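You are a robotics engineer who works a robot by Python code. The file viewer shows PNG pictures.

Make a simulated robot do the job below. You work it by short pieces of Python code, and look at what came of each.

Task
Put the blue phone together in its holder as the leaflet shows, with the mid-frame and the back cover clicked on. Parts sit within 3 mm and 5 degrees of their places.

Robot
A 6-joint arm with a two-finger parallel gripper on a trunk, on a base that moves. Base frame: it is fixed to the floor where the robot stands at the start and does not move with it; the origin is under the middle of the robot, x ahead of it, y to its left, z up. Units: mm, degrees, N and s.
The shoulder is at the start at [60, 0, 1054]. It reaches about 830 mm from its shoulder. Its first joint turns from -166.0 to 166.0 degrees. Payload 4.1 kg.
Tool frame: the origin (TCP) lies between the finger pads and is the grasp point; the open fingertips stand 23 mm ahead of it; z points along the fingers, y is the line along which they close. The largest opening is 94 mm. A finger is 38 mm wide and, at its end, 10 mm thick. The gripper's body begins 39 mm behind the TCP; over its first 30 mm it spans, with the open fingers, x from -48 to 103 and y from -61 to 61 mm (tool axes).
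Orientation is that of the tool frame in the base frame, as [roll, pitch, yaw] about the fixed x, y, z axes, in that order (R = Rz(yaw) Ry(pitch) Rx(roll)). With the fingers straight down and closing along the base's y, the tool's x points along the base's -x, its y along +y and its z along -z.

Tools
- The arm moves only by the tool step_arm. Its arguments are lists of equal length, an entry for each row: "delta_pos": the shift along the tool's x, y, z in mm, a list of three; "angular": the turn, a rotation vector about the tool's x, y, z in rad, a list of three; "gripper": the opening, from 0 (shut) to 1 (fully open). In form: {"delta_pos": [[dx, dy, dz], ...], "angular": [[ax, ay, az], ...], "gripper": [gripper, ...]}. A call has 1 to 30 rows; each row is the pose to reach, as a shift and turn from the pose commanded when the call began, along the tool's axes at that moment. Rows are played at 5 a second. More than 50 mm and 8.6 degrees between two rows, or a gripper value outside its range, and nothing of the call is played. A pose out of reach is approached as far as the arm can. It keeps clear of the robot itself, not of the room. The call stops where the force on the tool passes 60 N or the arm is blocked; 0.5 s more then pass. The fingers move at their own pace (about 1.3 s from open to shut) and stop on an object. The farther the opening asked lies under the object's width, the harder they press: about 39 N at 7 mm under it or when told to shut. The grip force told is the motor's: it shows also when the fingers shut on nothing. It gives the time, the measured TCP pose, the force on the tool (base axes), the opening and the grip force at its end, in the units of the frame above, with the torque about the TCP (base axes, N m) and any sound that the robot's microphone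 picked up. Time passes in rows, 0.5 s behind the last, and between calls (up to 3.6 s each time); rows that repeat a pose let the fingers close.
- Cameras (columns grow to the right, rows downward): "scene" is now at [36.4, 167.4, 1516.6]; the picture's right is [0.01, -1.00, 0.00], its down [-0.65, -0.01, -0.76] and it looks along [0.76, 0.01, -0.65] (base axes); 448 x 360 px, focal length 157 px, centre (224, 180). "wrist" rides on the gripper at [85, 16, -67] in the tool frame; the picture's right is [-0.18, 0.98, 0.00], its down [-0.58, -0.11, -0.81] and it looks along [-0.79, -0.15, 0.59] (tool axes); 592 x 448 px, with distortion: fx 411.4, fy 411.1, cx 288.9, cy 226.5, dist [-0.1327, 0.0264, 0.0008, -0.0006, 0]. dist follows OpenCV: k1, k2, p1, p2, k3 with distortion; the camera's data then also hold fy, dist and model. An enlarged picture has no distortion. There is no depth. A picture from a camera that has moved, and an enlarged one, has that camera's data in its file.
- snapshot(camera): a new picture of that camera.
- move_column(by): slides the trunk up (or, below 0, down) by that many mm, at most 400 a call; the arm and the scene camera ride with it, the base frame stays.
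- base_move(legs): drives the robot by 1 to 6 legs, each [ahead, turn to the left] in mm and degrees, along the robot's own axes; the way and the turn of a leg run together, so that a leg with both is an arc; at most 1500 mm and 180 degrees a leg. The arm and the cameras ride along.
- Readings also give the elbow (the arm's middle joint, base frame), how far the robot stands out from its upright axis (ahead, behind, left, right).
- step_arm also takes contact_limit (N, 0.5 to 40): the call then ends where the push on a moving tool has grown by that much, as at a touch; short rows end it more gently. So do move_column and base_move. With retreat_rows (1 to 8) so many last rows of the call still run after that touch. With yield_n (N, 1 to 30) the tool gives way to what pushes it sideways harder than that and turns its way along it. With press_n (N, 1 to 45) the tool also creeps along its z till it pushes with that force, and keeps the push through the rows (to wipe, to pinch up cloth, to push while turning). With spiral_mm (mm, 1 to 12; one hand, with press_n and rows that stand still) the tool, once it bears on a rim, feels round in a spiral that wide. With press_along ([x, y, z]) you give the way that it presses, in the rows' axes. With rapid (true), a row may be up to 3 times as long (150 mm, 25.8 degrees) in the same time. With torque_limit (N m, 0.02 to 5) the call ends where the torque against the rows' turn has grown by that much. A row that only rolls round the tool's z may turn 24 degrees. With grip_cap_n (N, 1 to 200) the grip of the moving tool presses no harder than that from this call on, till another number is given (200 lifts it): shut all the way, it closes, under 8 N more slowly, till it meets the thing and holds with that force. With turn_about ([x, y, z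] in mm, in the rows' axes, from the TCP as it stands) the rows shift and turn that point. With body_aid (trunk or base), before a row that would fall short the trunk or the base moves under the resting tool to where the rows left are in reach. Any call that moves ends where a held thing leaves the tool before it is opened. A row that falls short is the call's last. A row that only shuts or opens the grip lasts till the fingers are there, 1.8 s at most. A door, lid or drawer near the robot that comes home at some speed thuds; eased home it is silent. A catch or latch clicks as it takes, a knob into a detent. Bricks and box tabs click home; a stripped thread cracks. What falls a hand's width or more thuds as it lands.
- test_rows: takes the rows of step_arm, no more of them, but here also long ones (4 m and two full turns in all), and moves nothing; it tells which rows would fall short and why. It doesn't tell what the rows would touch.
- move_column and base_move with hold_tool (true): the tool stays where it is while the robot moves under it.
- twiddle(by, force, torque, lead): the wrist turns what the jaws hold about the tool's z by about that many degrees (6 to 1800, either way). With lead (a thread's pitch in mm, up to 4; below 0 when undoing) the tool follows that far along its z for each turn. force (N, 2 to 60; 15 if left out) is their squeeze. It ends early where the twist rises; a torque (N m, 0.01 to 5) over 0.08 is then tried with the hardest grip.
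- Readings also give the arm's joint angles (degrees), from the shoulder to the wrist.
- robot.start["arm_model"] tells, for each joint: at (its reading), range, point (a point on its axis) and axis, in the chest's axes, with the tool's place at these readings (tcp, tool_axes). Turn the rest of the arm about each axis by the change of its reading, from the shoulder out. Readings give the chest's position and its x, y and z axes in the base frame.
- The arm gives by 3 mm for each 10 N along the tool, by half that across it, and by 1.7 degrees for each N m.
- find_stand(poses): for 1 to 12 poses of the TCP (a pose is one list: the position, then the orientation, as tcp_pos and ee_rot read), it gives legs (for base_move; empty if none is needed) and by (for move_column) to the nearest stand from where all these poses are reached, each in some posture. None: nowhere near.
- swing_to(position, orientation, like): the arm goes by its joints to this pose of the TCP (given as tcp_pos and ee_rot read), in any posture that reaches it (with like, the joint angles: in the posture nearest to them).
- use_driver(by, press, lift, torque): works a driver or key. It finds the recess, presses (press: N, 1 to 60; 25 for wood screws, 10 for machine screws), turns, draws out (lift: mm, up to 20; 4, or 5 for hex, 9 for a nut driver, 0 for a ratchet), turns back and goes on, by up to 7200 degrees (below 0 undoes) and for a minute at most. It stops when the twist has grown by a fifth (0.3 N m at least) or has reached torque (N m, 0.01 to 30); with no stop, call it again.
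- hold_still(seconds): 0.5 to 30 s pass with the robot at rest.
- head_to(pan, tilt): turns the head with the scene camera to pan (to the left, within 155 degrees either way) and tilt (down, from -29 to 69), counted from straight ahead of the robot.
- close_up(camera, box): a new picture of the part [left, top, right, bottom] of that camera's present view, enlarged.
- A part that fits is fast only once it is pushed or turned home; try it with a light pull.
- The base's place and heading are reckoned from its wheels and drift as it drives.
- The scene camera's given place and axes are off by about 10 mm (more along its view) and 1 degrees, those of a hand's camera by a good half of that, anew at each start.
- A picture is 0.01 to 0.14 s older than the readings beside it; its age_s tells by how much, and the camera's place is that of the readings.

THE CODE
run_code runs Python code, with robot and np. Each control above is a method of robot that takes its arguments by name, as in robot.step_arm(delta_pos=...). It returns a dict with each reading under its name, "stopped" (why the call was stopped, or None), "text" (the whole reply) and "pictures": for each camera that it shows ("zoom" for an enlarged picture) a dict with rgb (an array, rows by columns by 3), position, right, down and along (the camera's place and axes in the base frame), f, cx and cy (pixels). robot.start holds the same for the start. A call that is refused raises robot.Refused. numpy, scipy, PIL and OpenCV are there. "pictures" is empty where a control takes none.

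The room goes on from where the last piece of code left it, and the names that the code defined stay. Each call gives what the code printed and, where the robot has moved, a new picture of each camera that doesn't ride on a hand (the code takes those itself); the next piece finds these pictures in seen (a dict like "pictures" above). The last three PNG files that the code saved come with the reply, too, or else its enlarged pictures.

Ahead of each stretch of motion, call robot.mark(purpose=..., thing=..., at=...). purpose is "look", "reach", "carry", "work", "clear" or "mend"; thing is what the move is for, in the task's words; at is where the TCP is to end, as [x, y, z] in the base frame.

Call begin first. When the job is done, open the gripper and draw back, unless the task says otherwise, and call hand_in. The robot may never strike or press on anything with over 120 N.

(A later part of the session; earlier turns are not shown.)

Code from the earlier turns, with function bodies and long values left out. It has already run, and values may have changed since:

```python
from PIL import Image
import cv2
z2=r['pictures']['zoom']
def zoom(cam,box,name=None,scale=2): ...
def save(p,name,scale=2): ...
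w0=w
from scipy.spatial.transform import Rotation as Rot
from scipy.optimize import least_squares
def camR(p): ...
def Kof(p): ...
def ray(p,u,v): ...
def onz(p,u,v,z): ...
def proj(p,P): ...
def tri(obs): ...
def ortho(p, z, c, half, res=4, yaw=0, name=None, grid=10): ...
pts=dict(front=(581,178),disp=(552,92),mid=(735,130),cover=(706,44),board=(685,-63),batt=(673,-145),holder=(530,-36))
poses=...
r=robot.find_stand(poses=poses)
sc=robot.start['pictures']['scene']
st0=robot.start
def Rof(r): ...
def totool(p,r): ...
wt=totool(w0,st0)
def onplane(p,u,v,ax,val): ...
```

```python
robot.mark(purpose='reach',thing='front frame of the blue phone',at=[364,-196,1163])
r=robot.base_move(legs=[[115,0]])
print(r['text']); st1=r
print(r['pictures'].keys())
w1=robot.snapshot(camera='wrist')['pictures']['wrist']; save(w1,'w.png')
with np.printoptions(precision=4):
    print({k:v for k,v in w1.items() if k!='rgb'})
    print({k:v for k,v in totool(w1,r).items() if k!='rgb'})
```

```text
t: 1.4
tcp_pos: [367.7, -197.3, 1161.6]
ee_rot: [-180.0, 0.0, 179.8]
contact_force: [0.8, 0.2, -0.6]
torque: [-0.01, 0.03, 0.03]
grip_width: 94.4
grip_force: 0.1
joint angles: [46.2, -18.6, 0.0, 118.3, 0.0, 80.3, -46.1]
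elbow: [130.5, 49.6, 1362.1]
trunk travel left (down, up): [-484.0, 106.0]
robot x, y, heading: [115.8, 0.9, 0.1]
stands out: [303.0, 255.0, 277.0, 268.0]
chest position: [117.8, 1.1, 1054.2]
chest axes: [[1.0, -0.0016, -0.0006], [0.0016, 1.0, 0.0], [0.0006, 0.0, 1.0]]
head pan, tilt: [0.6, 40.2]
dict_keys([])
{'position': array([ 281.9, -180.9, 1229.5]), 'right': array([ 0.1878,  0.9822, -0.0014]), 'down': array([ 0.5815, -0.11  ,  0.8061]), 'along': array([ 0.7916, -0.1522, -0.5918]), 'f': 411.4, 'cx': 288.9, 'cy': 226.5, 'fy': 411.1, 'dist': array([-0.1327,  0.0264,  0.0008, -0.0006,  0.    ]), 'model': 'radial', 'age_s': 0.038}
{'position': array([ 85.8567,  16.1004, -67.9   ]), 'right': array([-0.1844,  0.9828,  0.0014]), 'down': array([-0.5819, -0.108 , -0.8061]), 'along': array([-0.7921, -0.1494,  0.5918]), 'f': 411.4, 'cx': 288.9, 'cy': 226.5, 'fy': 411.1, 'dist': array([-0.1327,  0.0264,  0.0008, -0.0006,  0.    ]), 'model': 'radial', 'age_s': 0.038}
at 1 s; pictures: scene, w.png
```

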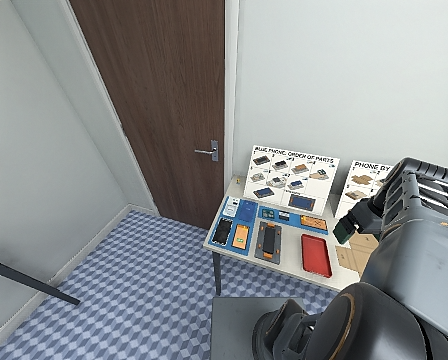

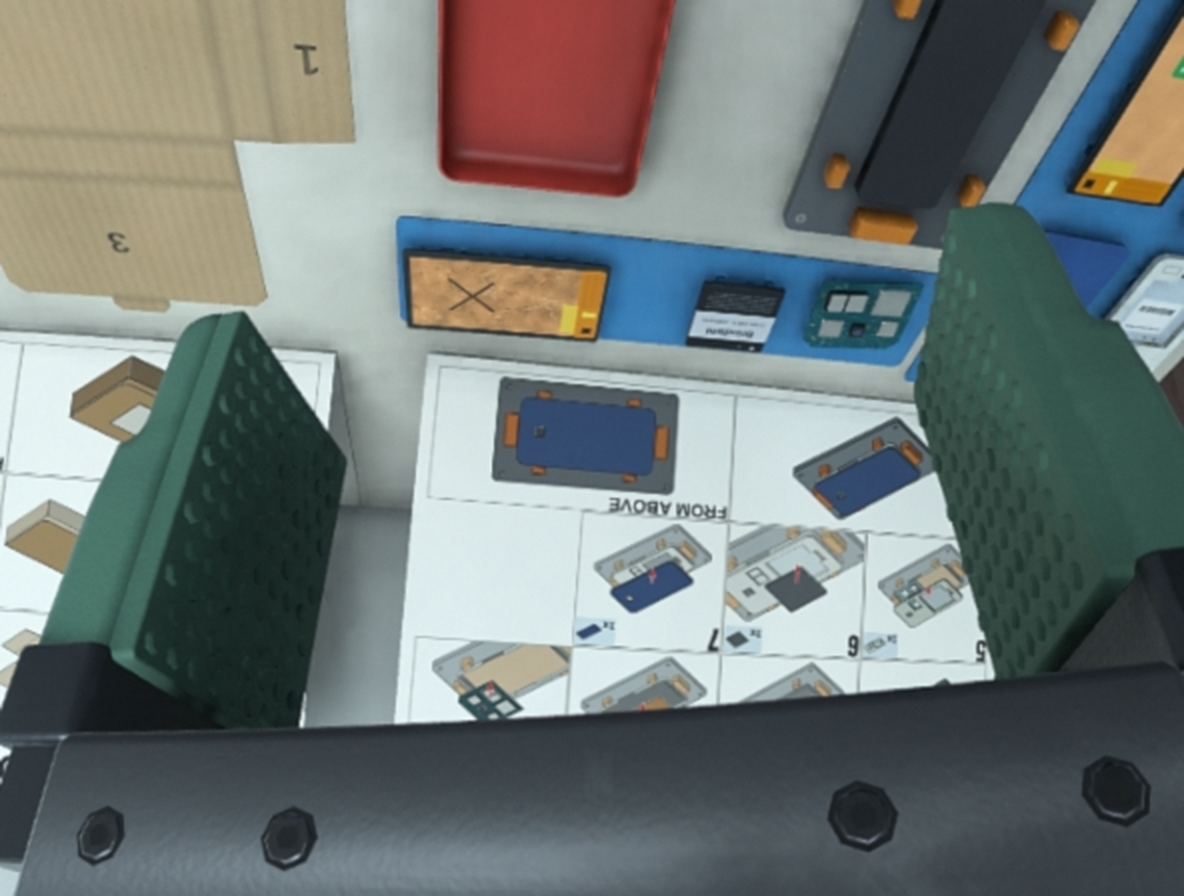

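```python
def zat(cam,p,P,wid,name=None,scale=2):
    u,v=proj(p,P)[0]; W,H=(448,360) if cam=='scene' else (592,448); hh=wid*H/W
    l=min(max(u-wid/2,0),W-wid); t=min(max(v-hh/2,0),H-hh)
    return zoom(cam,[float(l),float(t),float(l+wid),float(t+hh)],name,scale)
s1=seen['scene']; print({k:v for k,v in s1.items() if k!='rgb'})
S1={k:zat('scene',s1,[*v,838],60) for k,v in pts.items()}
W1={k:zat('wrist',w1,[*pts[k],838],170) for k in ('holder','board','batt','disp')}
L1=zoom('scene',[250,150,300,190],'a.png',2.5)
L2=zoom('wrist',[190,300,330,370],None); save(np.ascontiguousarray(L2['rgb'][::-1,::-1]),'b.png')
a=ortho(S1['front'],842,pts['front'],(85,50),6,-16.5,'t.png')
b=ortho(S1['disp'],840,pts['disp'],(85,50),6,-15,'t2.png')
Image.fromarray(np.hstack([np.array(Image.open('t.png')),np.array(Image.open('t2.png'))])).save('c.png')
import os; os.remove('t.png'); os.remove('t2.png')
```

```text
{'position': array([ 154.5,  168. , 1516.6]), 'right': array([ 0.01, -1.  ,  0.  ]), 'down': array([-0.65, -0.01, -0.76]), 'along': array([ 0.76,  0.01, -0.65]), 'f': 156.9, 'cx': 224.0, 'cy': 180.0, 'age_s': 0.019}
at 1 s; pictures: a.png, b.png, c.png
```

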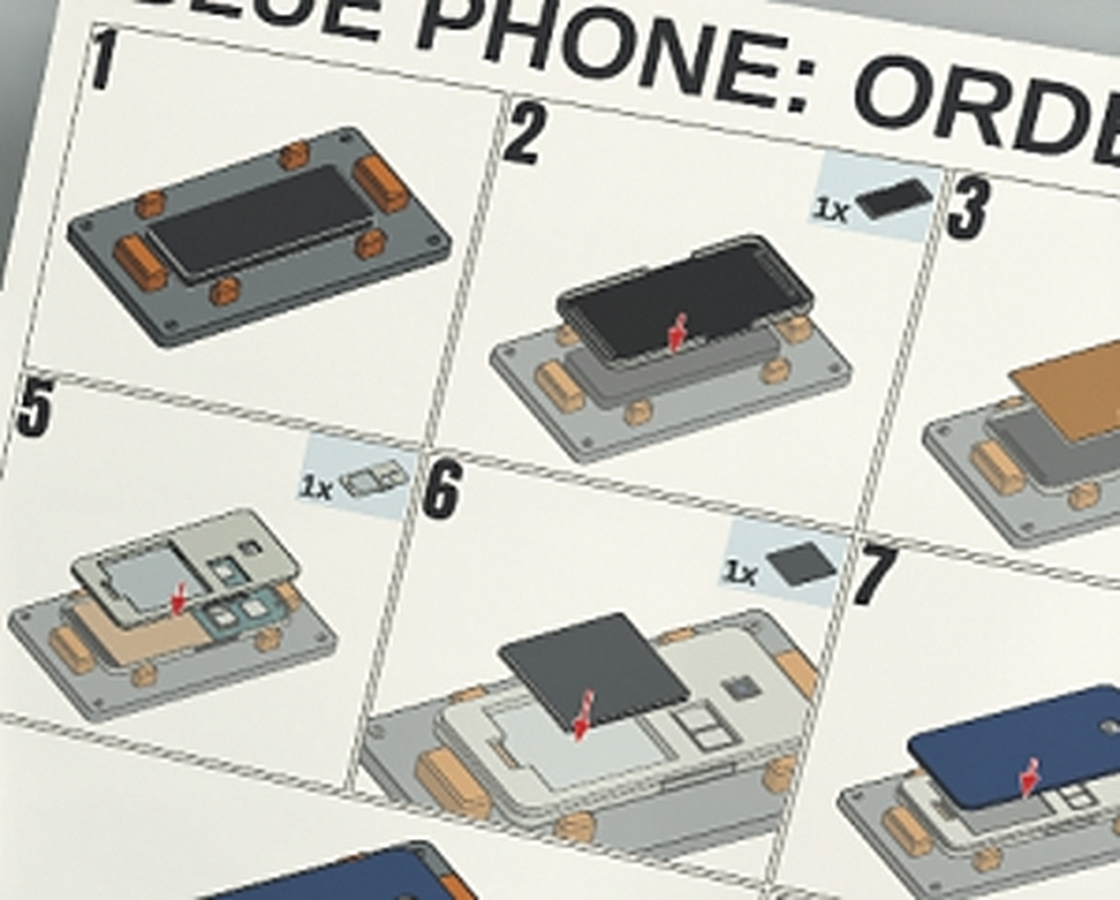

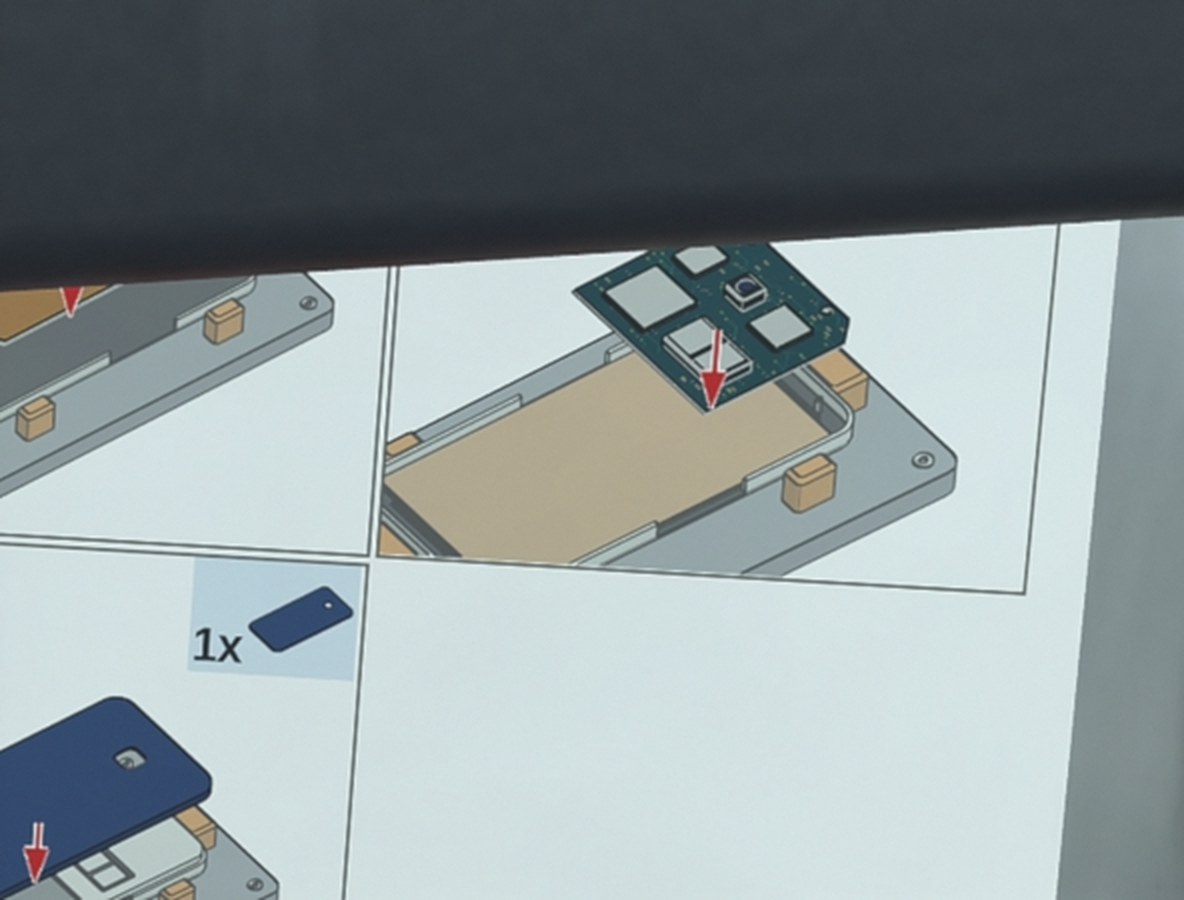

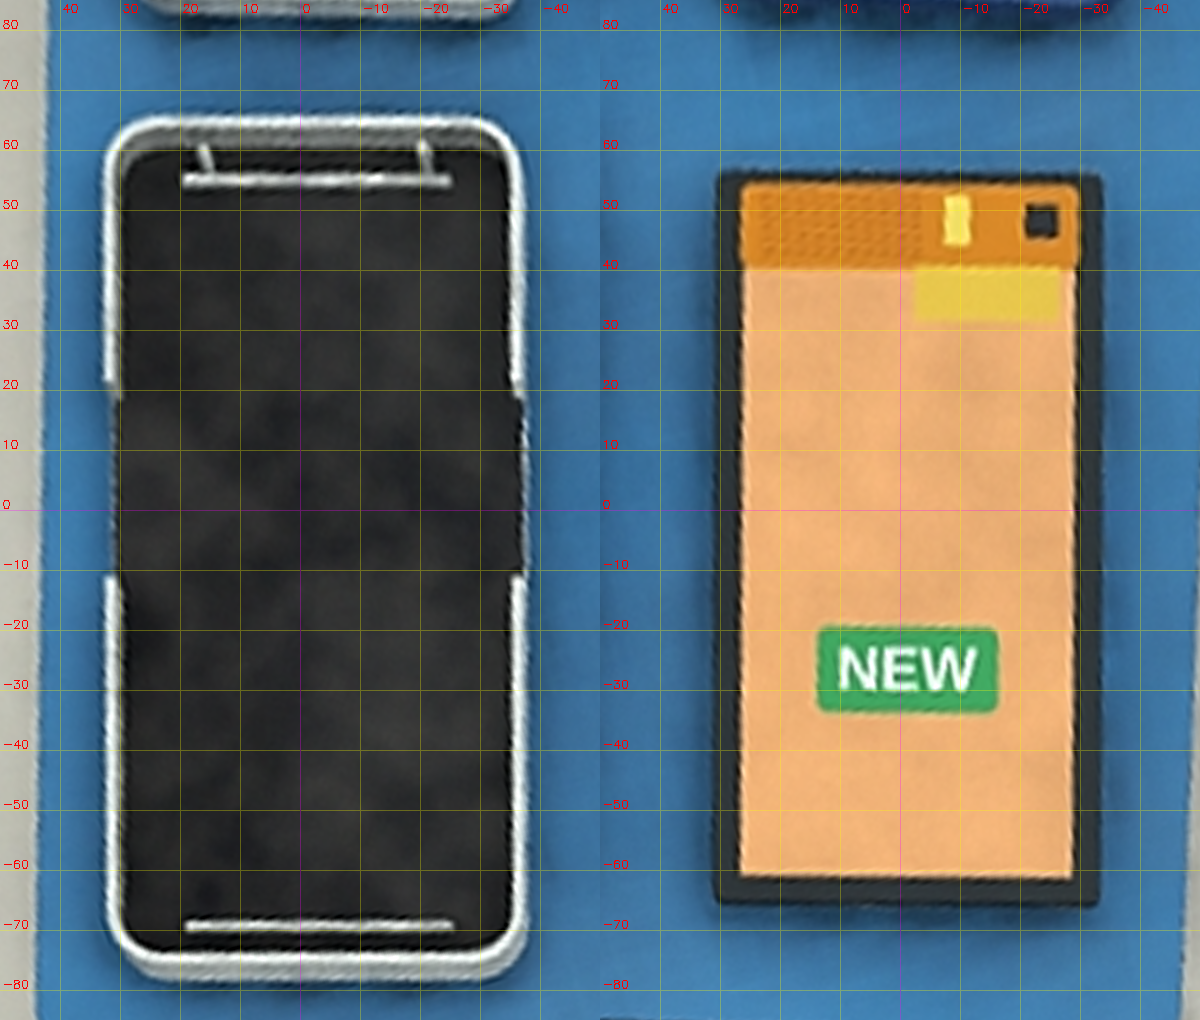

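```python
import time
from scipy.spatial.transform import Slerp
from scipy.interpolate import CubicSpline
LOG=[(st0,{k:v for k,v in w0.items() if k!='rgb'}),(st1,{k:v for k,v in w1.items() if k!='rgb'})]
Rm=camR(totool(w0,st0)); Mm=np.array([85.,16.,-67.])
def handpose(p):
    R=camR(p)@Rm.T; return np.array(p['position'])-R@Mm,R
def Rt(yaw,pitch=0,roll=0):
    # yaw: heading of the part's long axis; pitch>0: fingers point ahead
    return (Rot.from_euler('z',yaw,degrees=True)*Rot.from_euler('y',-pitch,degrees=True)*Rot.from_euler('x',roll,degrees=True)).as_matrix()@np.diag([-1.,1,-1])
def ypr(R):
    a=Rot.from_matrix(R@np.diag([-1.,1,-1])).as_euler('ZYX',degrees=True); return np.array([a[0],-a[1],a[2]])
ST=dict(g=1.0)
def now():
    p=robot.snapshot(camera='wrist')['pictures']['wrist']; ST['w']=p; ST['P'],ST['R']=handpose(p); return ST['P'],ST['R']
def after(r,quiet=False):
    P,R=now(); LOG.append(({k:v for k,v in r.items() if k!='pictures'},{k:v for k,v in ST['w'].items() if k!='rgb'})); ST['r']=r
    if not quiet:
        skip=('elbow','trunk','robot x','stands','chest','head','joint')
        print(' | '.join(l for l in r['text'].split('\n') if not l.startswith(skip)))
        print('   hand',P,ypr(R))
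    return r
def rows_for(way,R1=None,g=None,speed=180,n=None,gspan=(0,1),rspan=(0,1)):
    P0,R0=now(); R1=R0 if R1 is None else R1
    W=np.vstack([P0]+[np.array(x,float) for x in way])
    if len(W)>2:   # round the corners
        for _ in range(4):
            Q=[W[0]]
            for i in range(len(W)-1):
                if i>0: Q.append(.75*W[i]+.25*W[i+1])
                if i<len(W)-2: Q.append(.25*W[i]+.75*W[i+1])
            W=np.vstack(Q+[W[-1]])
    s=np.r_[0,np.cumsum(np.linalg.norm(np.diff(W,axis=0),axis=1))]; L=max(s[-1],1e-9)
    rv=Rot.from_matrix(R0.T@R1).as_rotvec()
    if n is None: n=int(min(30,max(2,np.ceil(1.5*L/(speed*.2)),np.ceil(1.5*np.degrees(np.linalg.norm(rv))/7/(rspan[1]-rspan[0])))))
    t=np.arange(1,n+1)/n; sm=lambda t:3*t*t-2*t**3; u=sm(t)
    Pp=np.c_[[np.interp(u*L,s,W[:,k]) for k in range(3)]].T
    ur=sm(np.clip((t-rspan[0])/(rspan[1]-rspan[0]),0,1))
    g=ST['g'] if g is None else g
    gs=[float(g) if tt>gspan[0] else float(ST['g']) for tt in t]
    return dict(delta_pos=((Pp-P0)@R0).tolist(),angular=np.outer(ur,rv).tolist(),gripper=gs)
def go(way,R1=None,g=None,speed=180,n=None,gspan=(0,1),rspan=(0,1),**kw):
    rw=rows_for(way,R1,g,speed,n,gspan,rspan)
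    r=robot.step_arm(**rw,**kw); ST['g']=rw['gripper'][-1]
    return after(r)
def mosaic(nx=3,ny=3,box=(0,0,592,448),F=None):
    tiles=[]; bw=(box[2]-box[0])/nx; bh=(box[3]-box[1])/ny
    for j in range(ny):
        for i in range(nx):
            b=[max(0,box[0]+i*bw-4),max(0,box[1]+j*bh-3),min(592,box[0]+(i+1)*bw+4),min(448,box[1]+(j+1)*bh+3)]
            tiles.append(robot.close_up(camera='wrist',box=[float(x) for x in b])['pictures']['zoom'])
    F=F or max(t['f'] for t in tiles)
    x0=min(-t['cx']/t['f'] for t in tiles);x1=max((t['rgb'].shape[1]-t['cx'])/t['f'] for t in tiles)
    y0=min(-t['cy']/t['f'] for t in tiles);y1=max((t['rgb'].shape[0]-t['cy'])/t['f'] for t in tiles)
    W,H=int((x1-x0)*F),int((y1-y0)*F); cx,cy=-x0*F,-y0*F
    acc=np.zeros((H,W,3),np.float32);ws=np.zeros((H,W),np.float32)
    for t in tiles:
        s=F/t['f']; M=np.array([[s,0,(0.5-t['cx'])*s+cx-0.5],[0,s,(0.5-t['cy'])*s+cy-0.5]])
        h_,w_=t['rgb'].shape[:2]
        wg=np.minimum.outer(np.minimum(np.arange(h_),np.arange(h_)[::-1]),np.minimum(np.arange(w_),np.arange(w_)[::-1])).clip(0,15).astype(np.float32)
        wi=cv2.warpAffine(wg,M,(W,H)); acc+=cv2.warpAffine(t['rgb'],M,(W,H),flags=cv2.INTER_CUBIC,borderMode=cv2.BORDER_REPLICATE)*wi[...,None]; ws+=wi
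    out={k:tiles[0][k] for k in('position','right','down','along')}
    out.update(rgb=(acc/np.maximum(ws,1e-6)[...,None]).clip(0,255).astype(np.uint8),f=F,cx=cx,cy=cy); return out
t0=time.time(); M={}; M[1]=mosaic(); print(time.time()-t0,M[1]['rgb'].shape)
robot.mark(purpose='reach',thing='front frame of the blue phone',at=[576,178,860])
go([(412,-5,1000)],Rt(-12))
M[2]=mosaic(); save(M[2],'a.png',0.7)
```

```text
5.354778289794922 (1439, 1891, 3)
t: 4.1 | tcp_pos: [412.1, -2.0, 998.9] | ee_rot: [180.0, 0.0, 168.3] | contact_force: [0.4, -1.2, -0.6] | torque: [0.01, 0.02, -0.02] | grip_width: 94.4 | grip_force: 0.1
   hand [411.6   -2.68 996.93] [-11.71  -0.1    0.09]
at 4 s; pictures: scene, a.png
```

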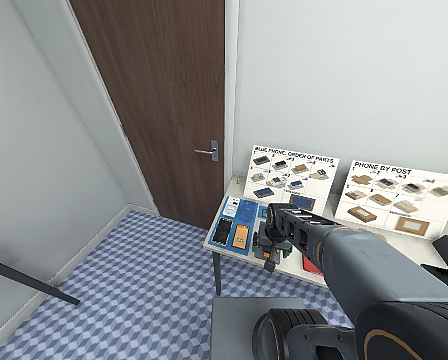

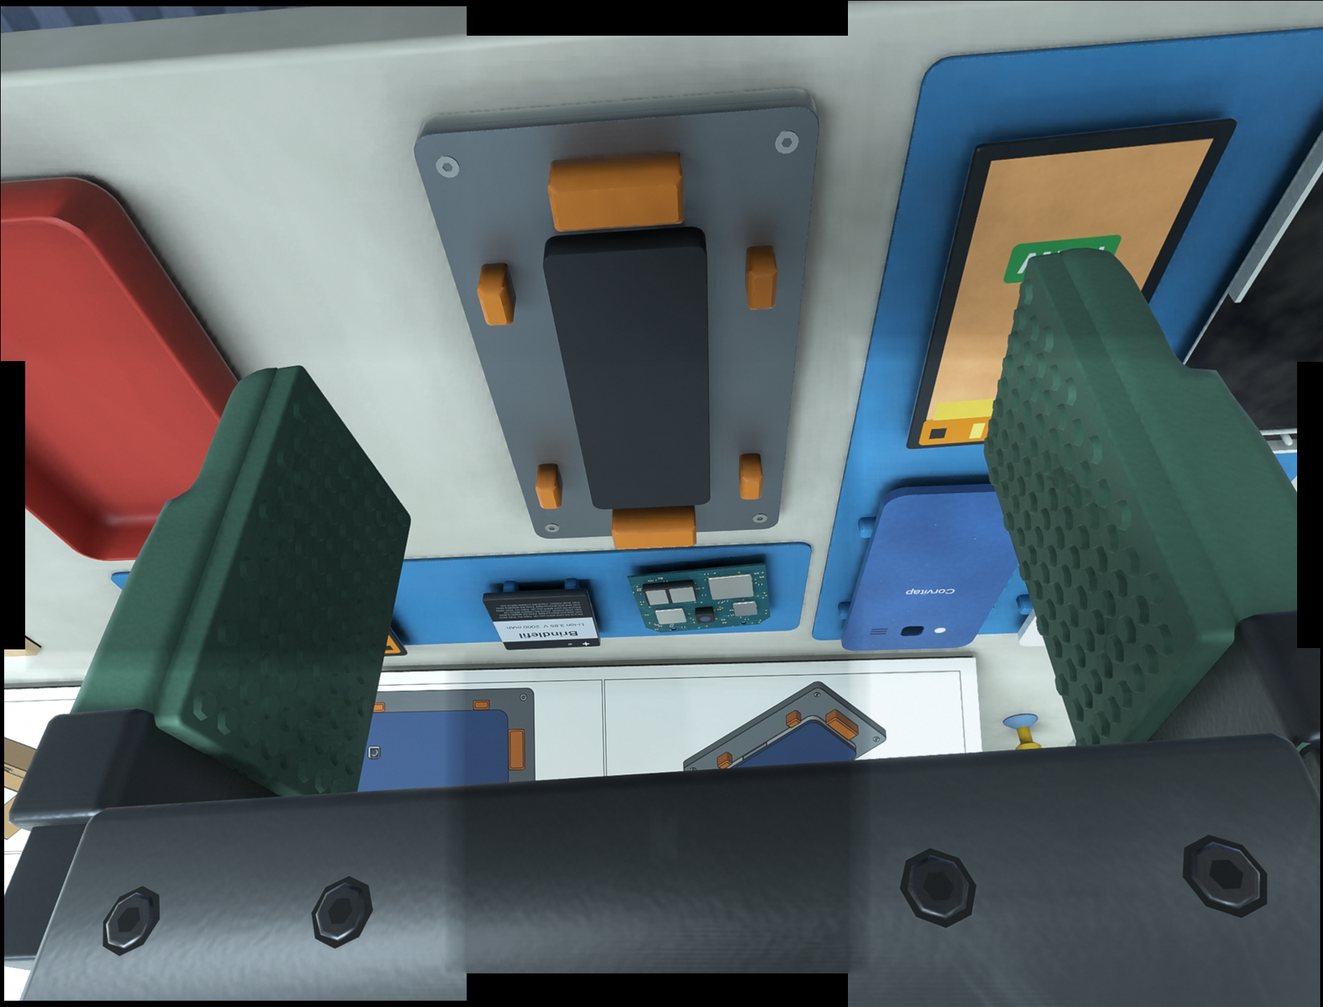

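```python
with np.printoptions(precision=4):
    print({k:v for k,v in seen['scene'].items() if k!='rgb'})
    print({k:v for k,v in s1.items() if k!='rgb'})
    print({k:v for k,v in M[2].items() if k!='rgb'})
    print({k:v for k,v in ST['w'].items() if k!='rgb'})
print(ST['r']['text'])
print(now())
H2=mosaic(2,3,(170,20,380,250)); save(H2,'a.png',1); print(H2['f'],H2['rgb'].shape)
```

```text
{'position': array([ 153.7,  168. , 1516.6]), 'right': array([ 0.0088, -1.    ,  0.0001]), 'down': array([-0.6455, -0.0057, -0.7637]), 'along': array([ 0.7637,  0.0067, -0.6456]), 'f': 156.9, 'cx': 224.0, 'cy': 180.0, 'age_s': 0.045}
{'position': array([ 154.5,  168. , 1516.6]), 'right': array([ 0.0087, -1.    ,  0.    ]), 'down': array([-0.6458, -0.0056, -0.7635]), 'along': array([ 0.7634,  0.0066, -0.6458]), 'f': 156.9, 'cx': 224.0, 'cy': 180.0, 'age_s': 0.019}
{'position': array([ 331.7,   30.1, 1064.1]), 'right': array([ 0.3791,  0.9254, -0.0002]), 'down': array([ 0.5491, -0.2248,  0.805 ]), 'along': array([ 0.7449, -0.3052, -0.5934]), 'f': 1168.8, 'cx': 918.1897906011774, 'cy': 729.9684138066674}
{'position': array([ 331.7,   30.1, 1064.1]), 'right': array([ 0.3791,  0.9254, -0.0002]), 'down': array([ 0.5491, -0.2248,  0.805 ]), 'along': array([ 0.7449, -0.3052, -0.5934]), 'f': 411.4, 'cx': 288.9, 'cy': 226.5, 'fy': 411.1, 'dist': array([-0.1327,  0.0264,  0.0008, -0.0006,  0.    ]), 'model': 'radial', 'age_s': 0.031}
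t: 4.1
tcp_pos: [412.1, -2.0, 998.9]
ee_rot: [180.0, 0.0, 168.3]
contact_force: [0.4, -1.2, -0.6]
torque: [0.01, 0.02, -0.02]
grip_width: 94.4
grip_force: 0.1
joint angles: [0.6, -14.9, 0.0, 145.2, 0.1, 49.7, 10.9]
elbow: [134.4, 0.7, 1365.0]
joints allow a turn about the tool's z of: [160.0, -180.0]
trunk travel left (down, up): [-484.0, 106.0]
robot x, y, heading: [115.5, 0.9, 0.1]
stands out: [346.0, 255.0, 277.0, 268.0]
chest position: [117.6, 0.0, 1053.7]
chest axes: [[1.0, -0.0015, -0.0002], [0.0015, 1.0, -0.0001], [0.0002, 0.0001, 1.0]]
head pan, tilt: [0.6, 40.2]
(array([411.6 ,  -2.68, 996.93]), array([[-0.98,  0.2 , -0.  ],
       [ 0.2 ,  0.98,  0.  ],
       [ 0.  ,  0.  , -1.  ]]))
2136.3 (1291, 1193, 3)
at 4 s; pictures: a.png
```

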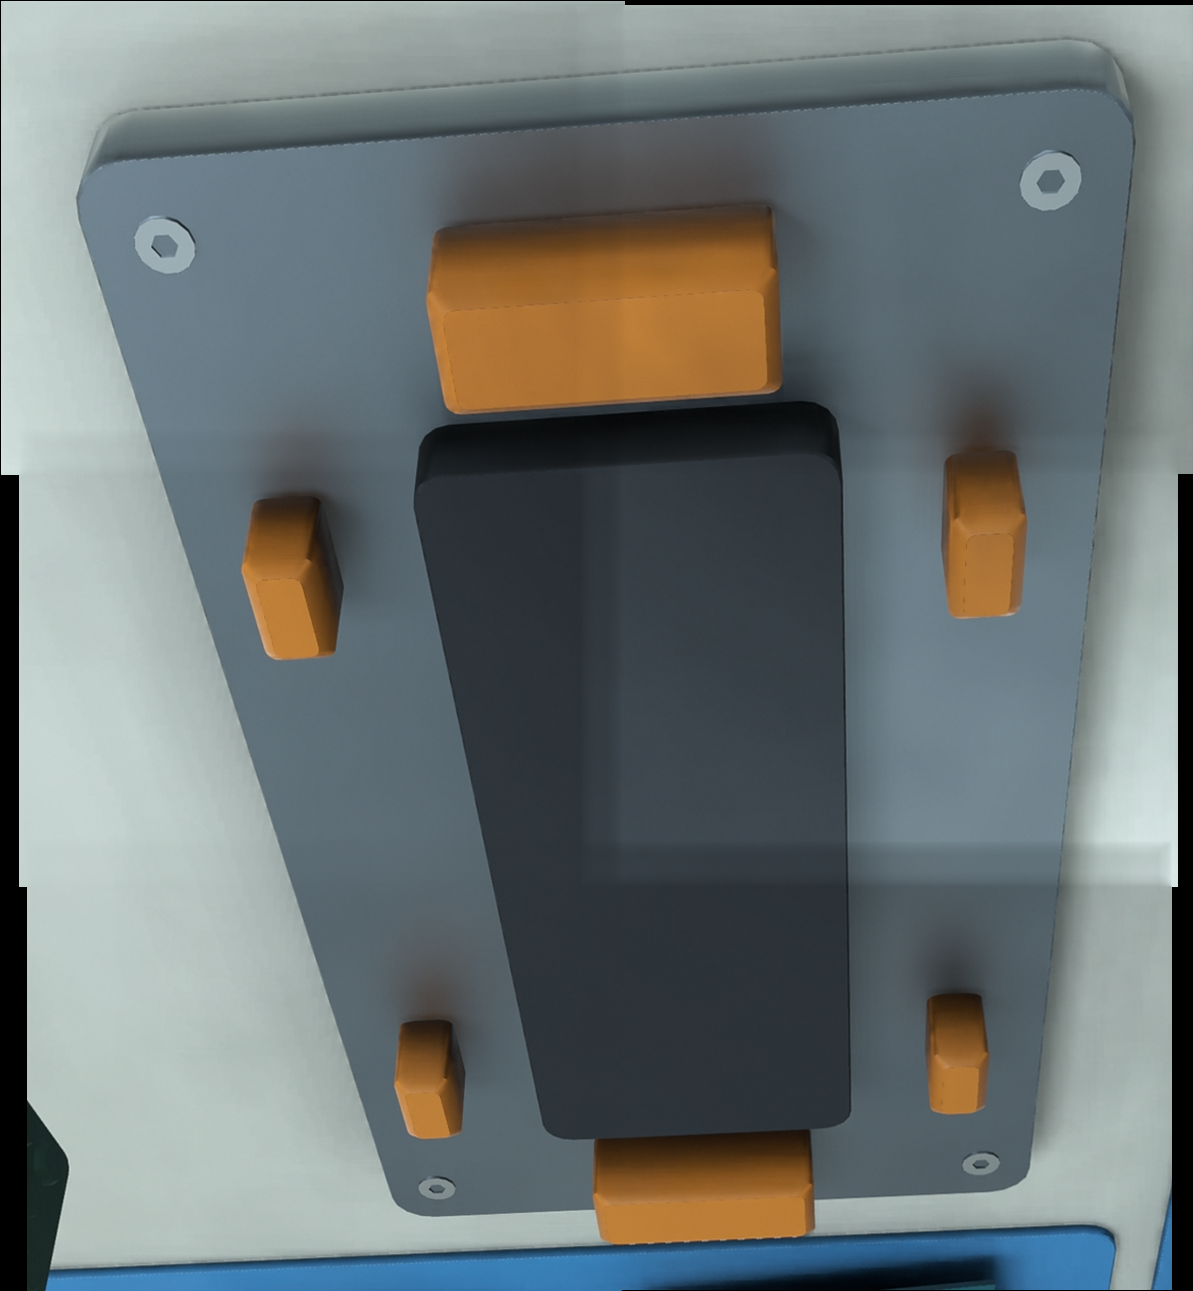

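```python
go([(492,150,945)],Rt(-16.5))
M[3]=mosaic(); save(M[3],'a.png',0.7)
```

```text
t: 6.0 | tcp_pos: [489.2, 149.8, 948.0] | ee_rot: [-179.8, -0.1, 163.7] | contact_force: [0.7, 0.3, 0.3] | torque: [0.02, -0.02, -0.01] | grip_width: 94.4 | grip_force: 0.1
   hand [487.71 149.09 947.1 ] [-16.47  -0.1   -0.18]
at 6 s; pictures: scene, a.png
```

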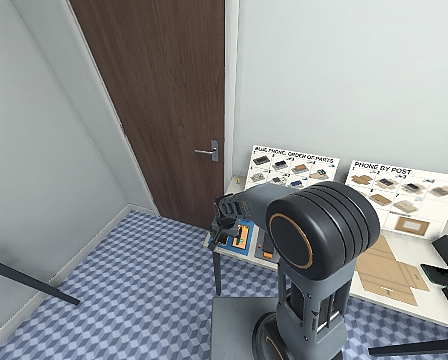

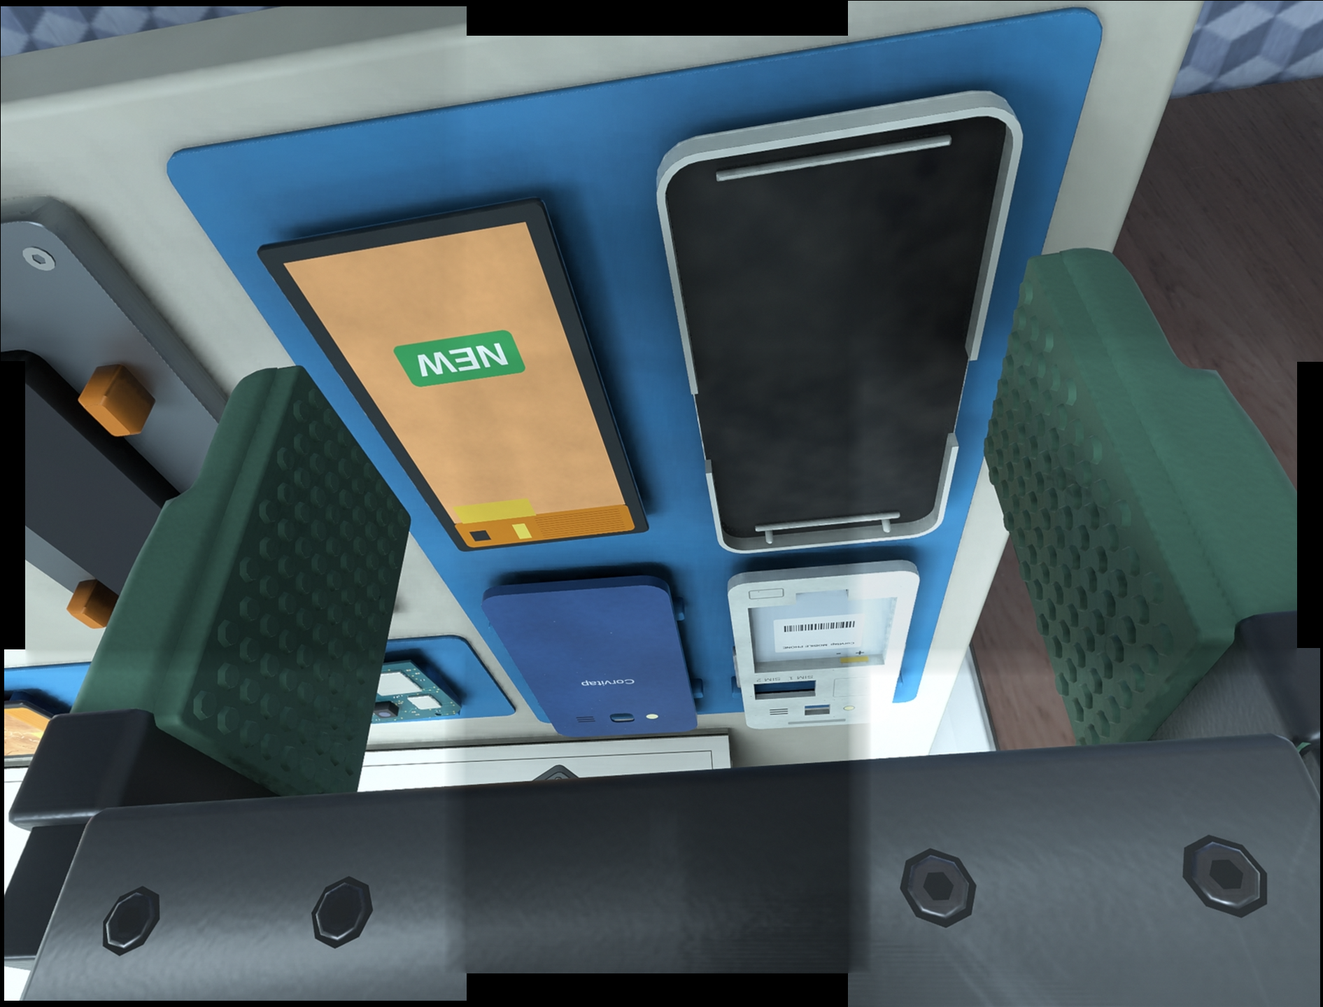

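```python
F3=mosaic(2,3,(280,20,480,260))
def o2w(c,half,res,yaw,z,col,row):
    a=half[0]-(np.array(row)+.5)/res; b=half[1]-(np.array(col)+.5)/res; cs,sn=np.cos(np.radians(yaw)),np.sin(np.radians(yaw))
    return np.c_[c[0]+cs*a-sn*b,c[1]+sn*a+cs*b,np.full(np.size(a),z)]
ims=[ortho(M[i],840,(610,20),(190,240),2.2,-17) for i in (1,2,3)]
for i,n in zip(range(3),'abc'): ortho(M[i+1],840,(610,20),(190,240),2.5,-17,n+'.png',20)
```

```text
at 6 s; pictures: a.png, b.png, c.png
```

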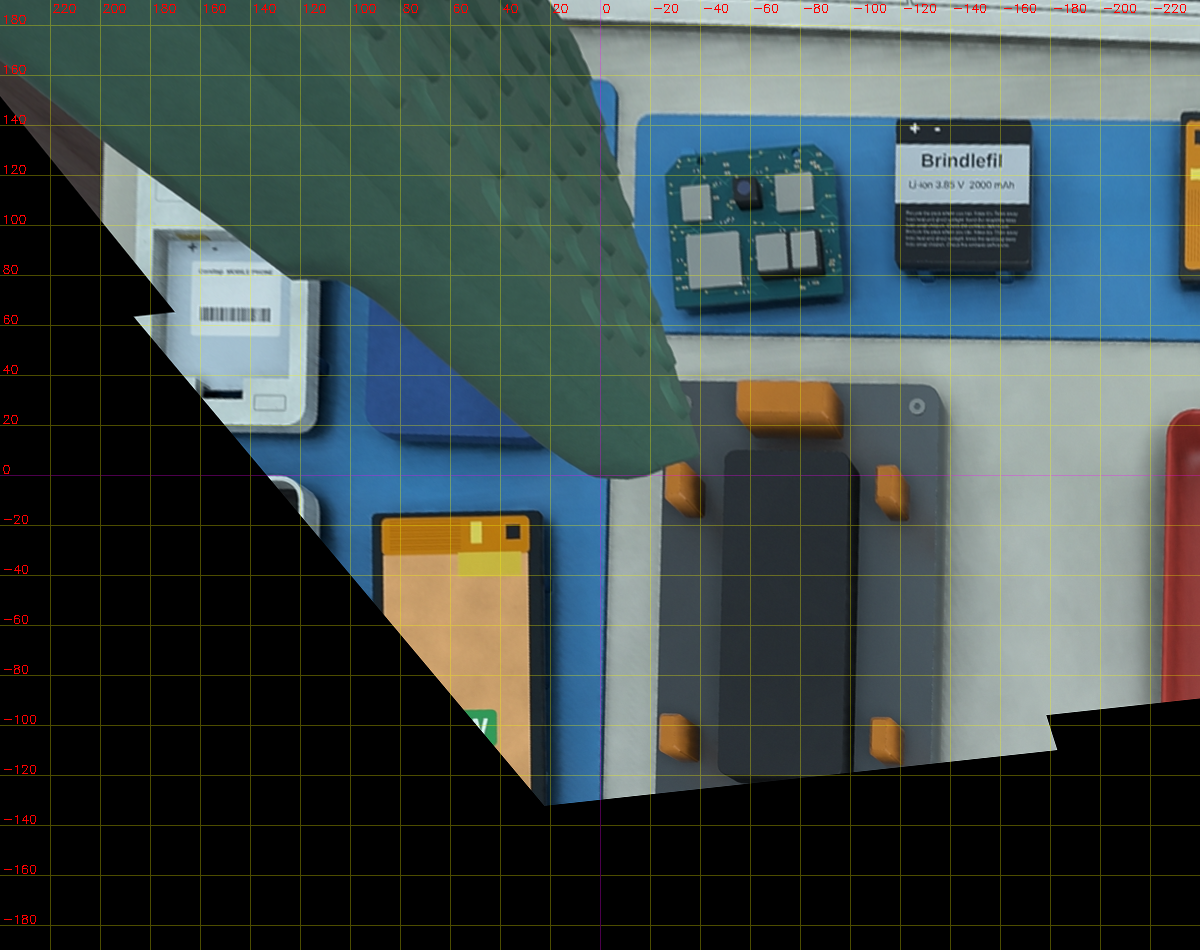

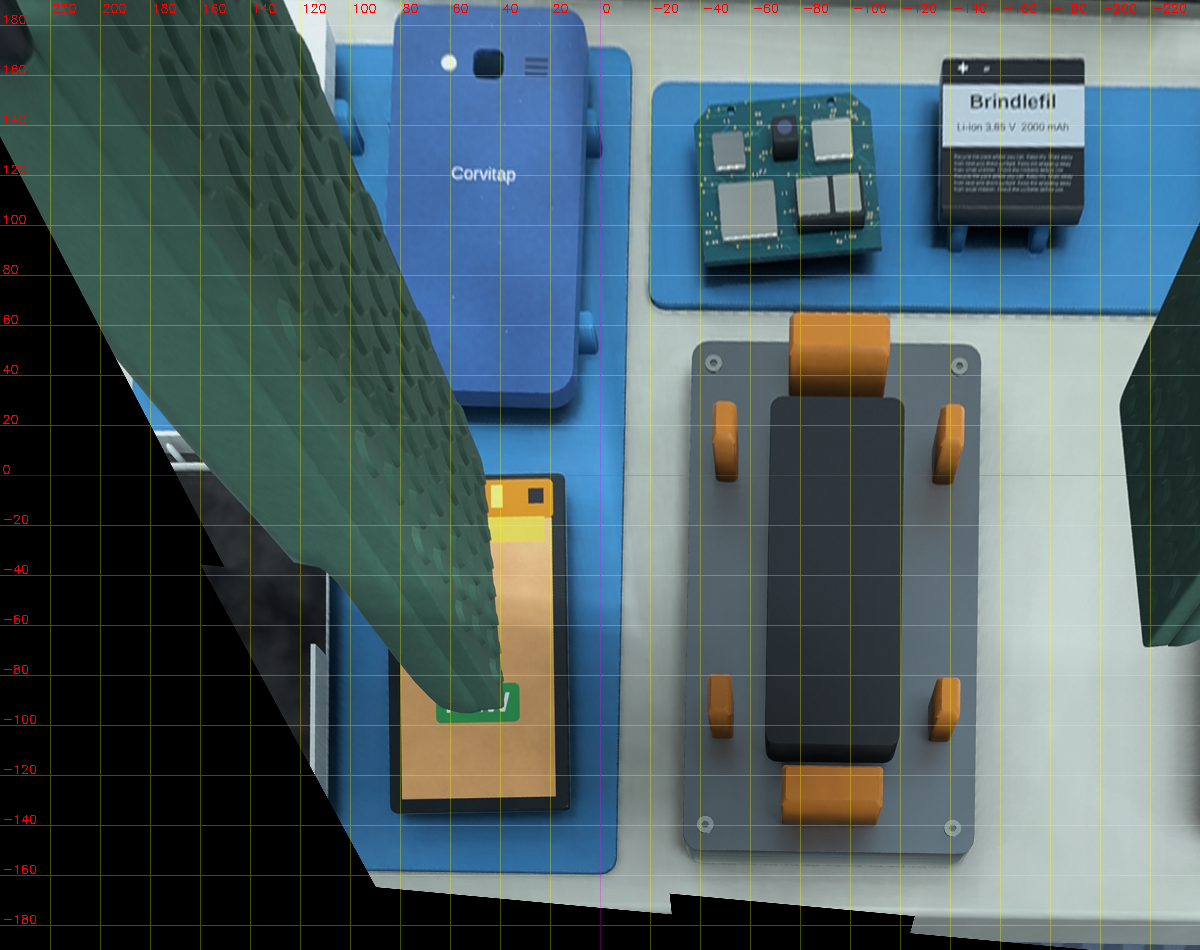

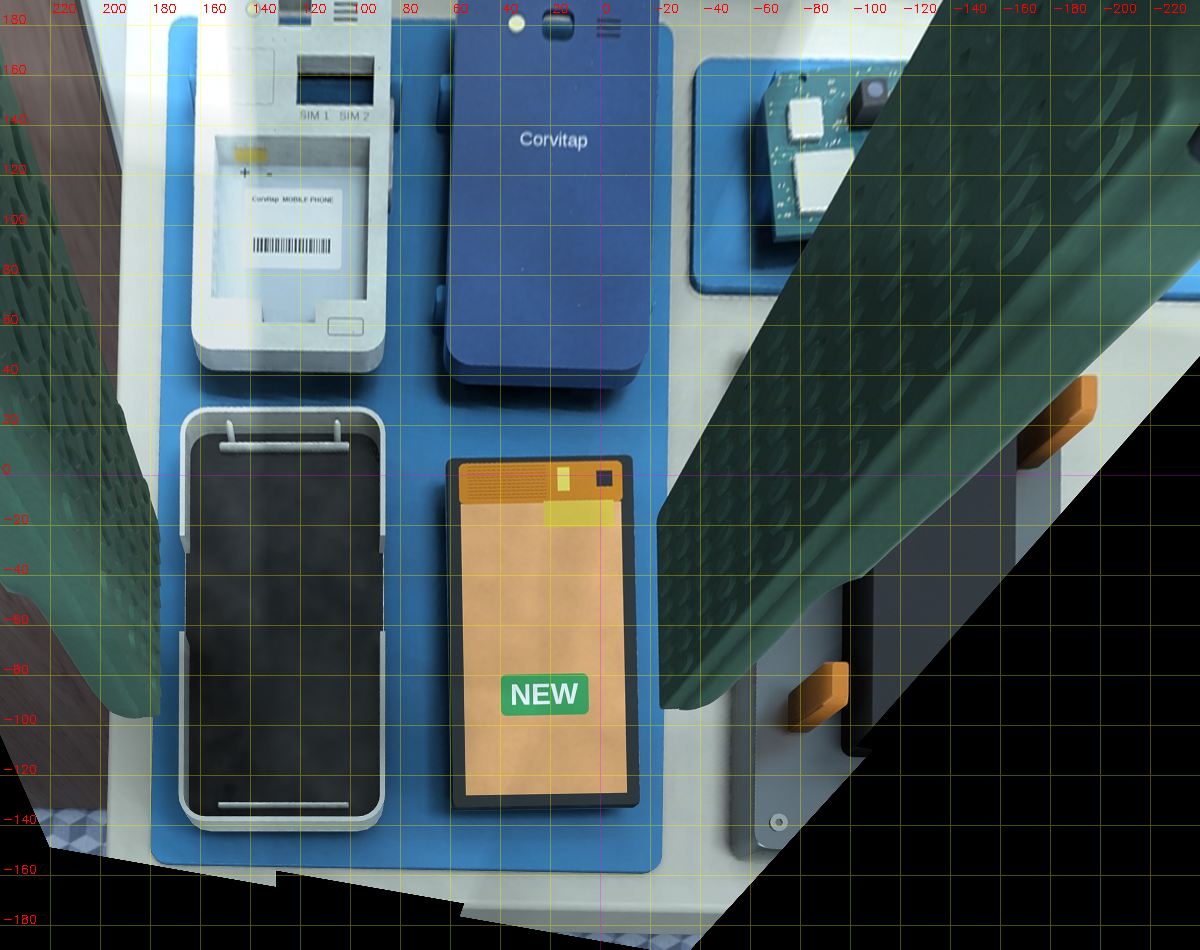

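```python
pk={1:dict(chip=(513,532),pad=(476,532),sFR=(917,406),bar=(235,315),plus=(914,128),lens=(743,187),sh=(696,202),rect=(270,402),brin=(961,161)),
2:dict(chip=(536,495),pad=(497,496),sFR=(959,366),sNL=(705,824),plus=(963,68),lens=(784,127),sh=(728,149),flash=(449,63),corv=(483,174),cNL=(402,799),cNR=(556,796),brin=(1012,102)),
3:dict(chip=(604,478),pad=(563,479),sNL=(779,822),bar=(292,246),lens=(875,89),sh=(805,116),flash=(516,23),corv=(553,140),cNL=(466,795),cNR=(627,792),rect=(345,326))}
OBS={}
for v,d in pk.items():
    for k,(c_,r_) in d.items(): OBS[v,k]=proj(M[v],o2w((610,20),(190,240),2.5,-17,840,c_,r_))[0]
def corr(p,x,d=None):
    # x: mount error (rotvec deg, shift mm) in the tool frame; d: per-view error of the hand (rotvec deg, shift) base frame
    P,R=handpose(p)
    if d is not None: R=Rot.from_rotvec(np.radians(d[:3])).as_matrix()@R; P=P+d[3:]
    Rc=R@Rot.from_rotvec(np.radians(x[:3])).as_matrix()@Rm
    q=dict(p); q['position']=P+R@(Mm+x[3:6]); q['right'],q['down'],q['along']=Rc.T; return q
def BA(OBS,sp=1.0,sr=0.1,x0=np.zeros(6),sx=np.array([.6,.6,.6,5,5,5]),verbose=True):
    names=sorted({k for v,k in OBS if sum(1 for vv,kk in OBS if kk==k)>1}); views=sorted({v for v,k in OBS})
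    X0=np.array([tri([(corr(M[v],x0),*OBS[v,k]) for v in views if (v,k) in OBS])[0] for k in names])
    idx={v:[i for i,k in enumerate(names) if (v,k) in OBS] for v in views}; uv={v:np.array([OBS[v,names[i]] for i in idx[v]]) for v in views}
    nv=len(views)
    def f(q):
        x=q[:6];D=q[6:6+6*nv].reshape(nv,6);X=q[6+6*nv:].reshape(-1,3)
        out=[((proj(corr(M[v],x,D[j]),X[idx[v]])-uv[v])*1168/M[v]['f']/0.5).ravel() for j,v in enumerate(views)]
        return np.concatenate(out+[(x-x0)/sx,(D/np.array([sr]*3+[sp]*3)).ravel()])
    s=least_squares(f,np.r_[x0,np.zeros(6*nv),X0.ravel()],loss='soft_l1',f_scale=2)
    q=s.x; C=np.sqrt(np.diag(np.linalg.inv(s.jac.T@s.jac)))
    x=q[:6];D=dict(zip(views,q[6:6+6*nv].reshape(nv,6)));X=dict(zip(names,q[6+6*nv:].reshape(-1,3)))
    if verbose:
        n=sum(2*len(i) for i in idx.values())
        print('mount',x,'+-',C[:6],'rms px',0.5*np.sqrt(np.mean(s.fun[:n]**2)),'max',0.5*abs(s.fun[:n]).max())
        for v in views: print(v,D[v])
    return x,D,X
x,D,X=BA(OBS)
def patch(p,P,h=5,res=8):
    g=ortho(p,P[2],P[:2],(h,h),res,0).astype(np.float32).mean(2); return g
def refine(OBS,x,D,X,h=4):
    out=dict(OBS)
    for k,P in X.items():
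        vs=[v for v in D if (v,k) in OBS]; cams={v:corr(M[v],x,D[v]) for v in vs}
        v0=min(vs,key=lambda v:np.linalg.norm(cams[v]['position']-P))
        P0=onz(cams[v0],*OBS[v0,k],P[2]); T=cv2.GaussianBlur(patch(cams[v0],P0,h),(0,0),1.5)
        for v in vs:
            if v==v0: continue
            Pv=onz(cams[v],*OBS[v,k],P[2]); I=cv2.GaussianBlur(patch(cams[v],Pv,h+1.5),(0,0),1)
            c=cv2.matchTemplate(I,T,cv2.TM_CCOEFF_NORMED); i,j=np.unravel_index(c.argmax(),c.shape)
            if c.max()<.75 or min(i,j)==0 or max(i,j)==c.shape[0]-1: print('poor',k,v,c.max()); continue
            di=.5*(c[i-1,j]-c[i+1,j])/(c[i-1,j]-2*c[i,j]+c[i+1,j]); dj=.5*(c[i,j-1]-c[i,j+1])/(c[i,j-1]-2*c[i,j]+c[i,j+1])
            out[v,k]=proj(cams[v],Pv+[-(i+di-12)/8,-(j+dj-12)/8,0])[0]
    return out
OBS=refine(OBS,x,D,X); x,D,X=BA(OBS)
for k in X: print(k,X[k])
```

```text
mount [ 0.02 -0.34 -0.    0.14  0.18 -0.03] +- [0.28 0.43 0.32 4.87 4.75 5.  ] rms px 0.1398757370663847 max 0.41116365412864636
1 [ 0.04  0.02 -0.03 -0.02  0.06 -0.22]
2 [-0.03 -0.06 -0.04 -0.03 -0.28  0.41]
3 [-0.01  0.04  0.07  0.05  0.22 -0.18]
poor sh 1 0.12348812
poor sh 2 0.15798722
mount [-0.12 -0.19  0.01  0.08  0.17 -0.02] +- [0.28 0.42 0.32 4.87 4.74 5.  ] rms px 0.08349616179577302 max 0.285750622510921
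1 [ 0.02  0.02 -0.02 -0.04  0.05 -0.15]
2 [-0.01 -0.04 -0.03  0.03 -0.22  0.32]
3 [-0.01  0.01  0.05  0.01  0.16 -0.17]
bar [688.98 122.41 865.1 ]
brin [ 660.1  -155.82  868.51]
cNL [489.21 121.52 867.19]
cNR [474.28  69.3  867.21]
chip [578.78  45.1  866.83]
corv [690.96  29.64 868.5 ]
flash [732.97  29.7  868.33]
lens [672.96 -76.01 869.95]
pad [582.53  58.46 866.81]
plus [ 676.94 -143.01  868.41]
rect [648.73 115.62 870.13]
sFR [ 580.02 -112.71  865.51]
sNL [449.98  21.78 865.84]
sh [676.77 -56.33 866.78]
at 6 s; pictures: none, as the robot has not moved
```

```python
XM=x.copy(); XM[3:]=0
c3=corr(F3,XM,D[3])
ortho(c3,870,(566,172),(80,50),7,-17,'a.png',10);
save(F3,'b.png',1)
```

```text
at 6 s; pictures: a.png, b.png
```

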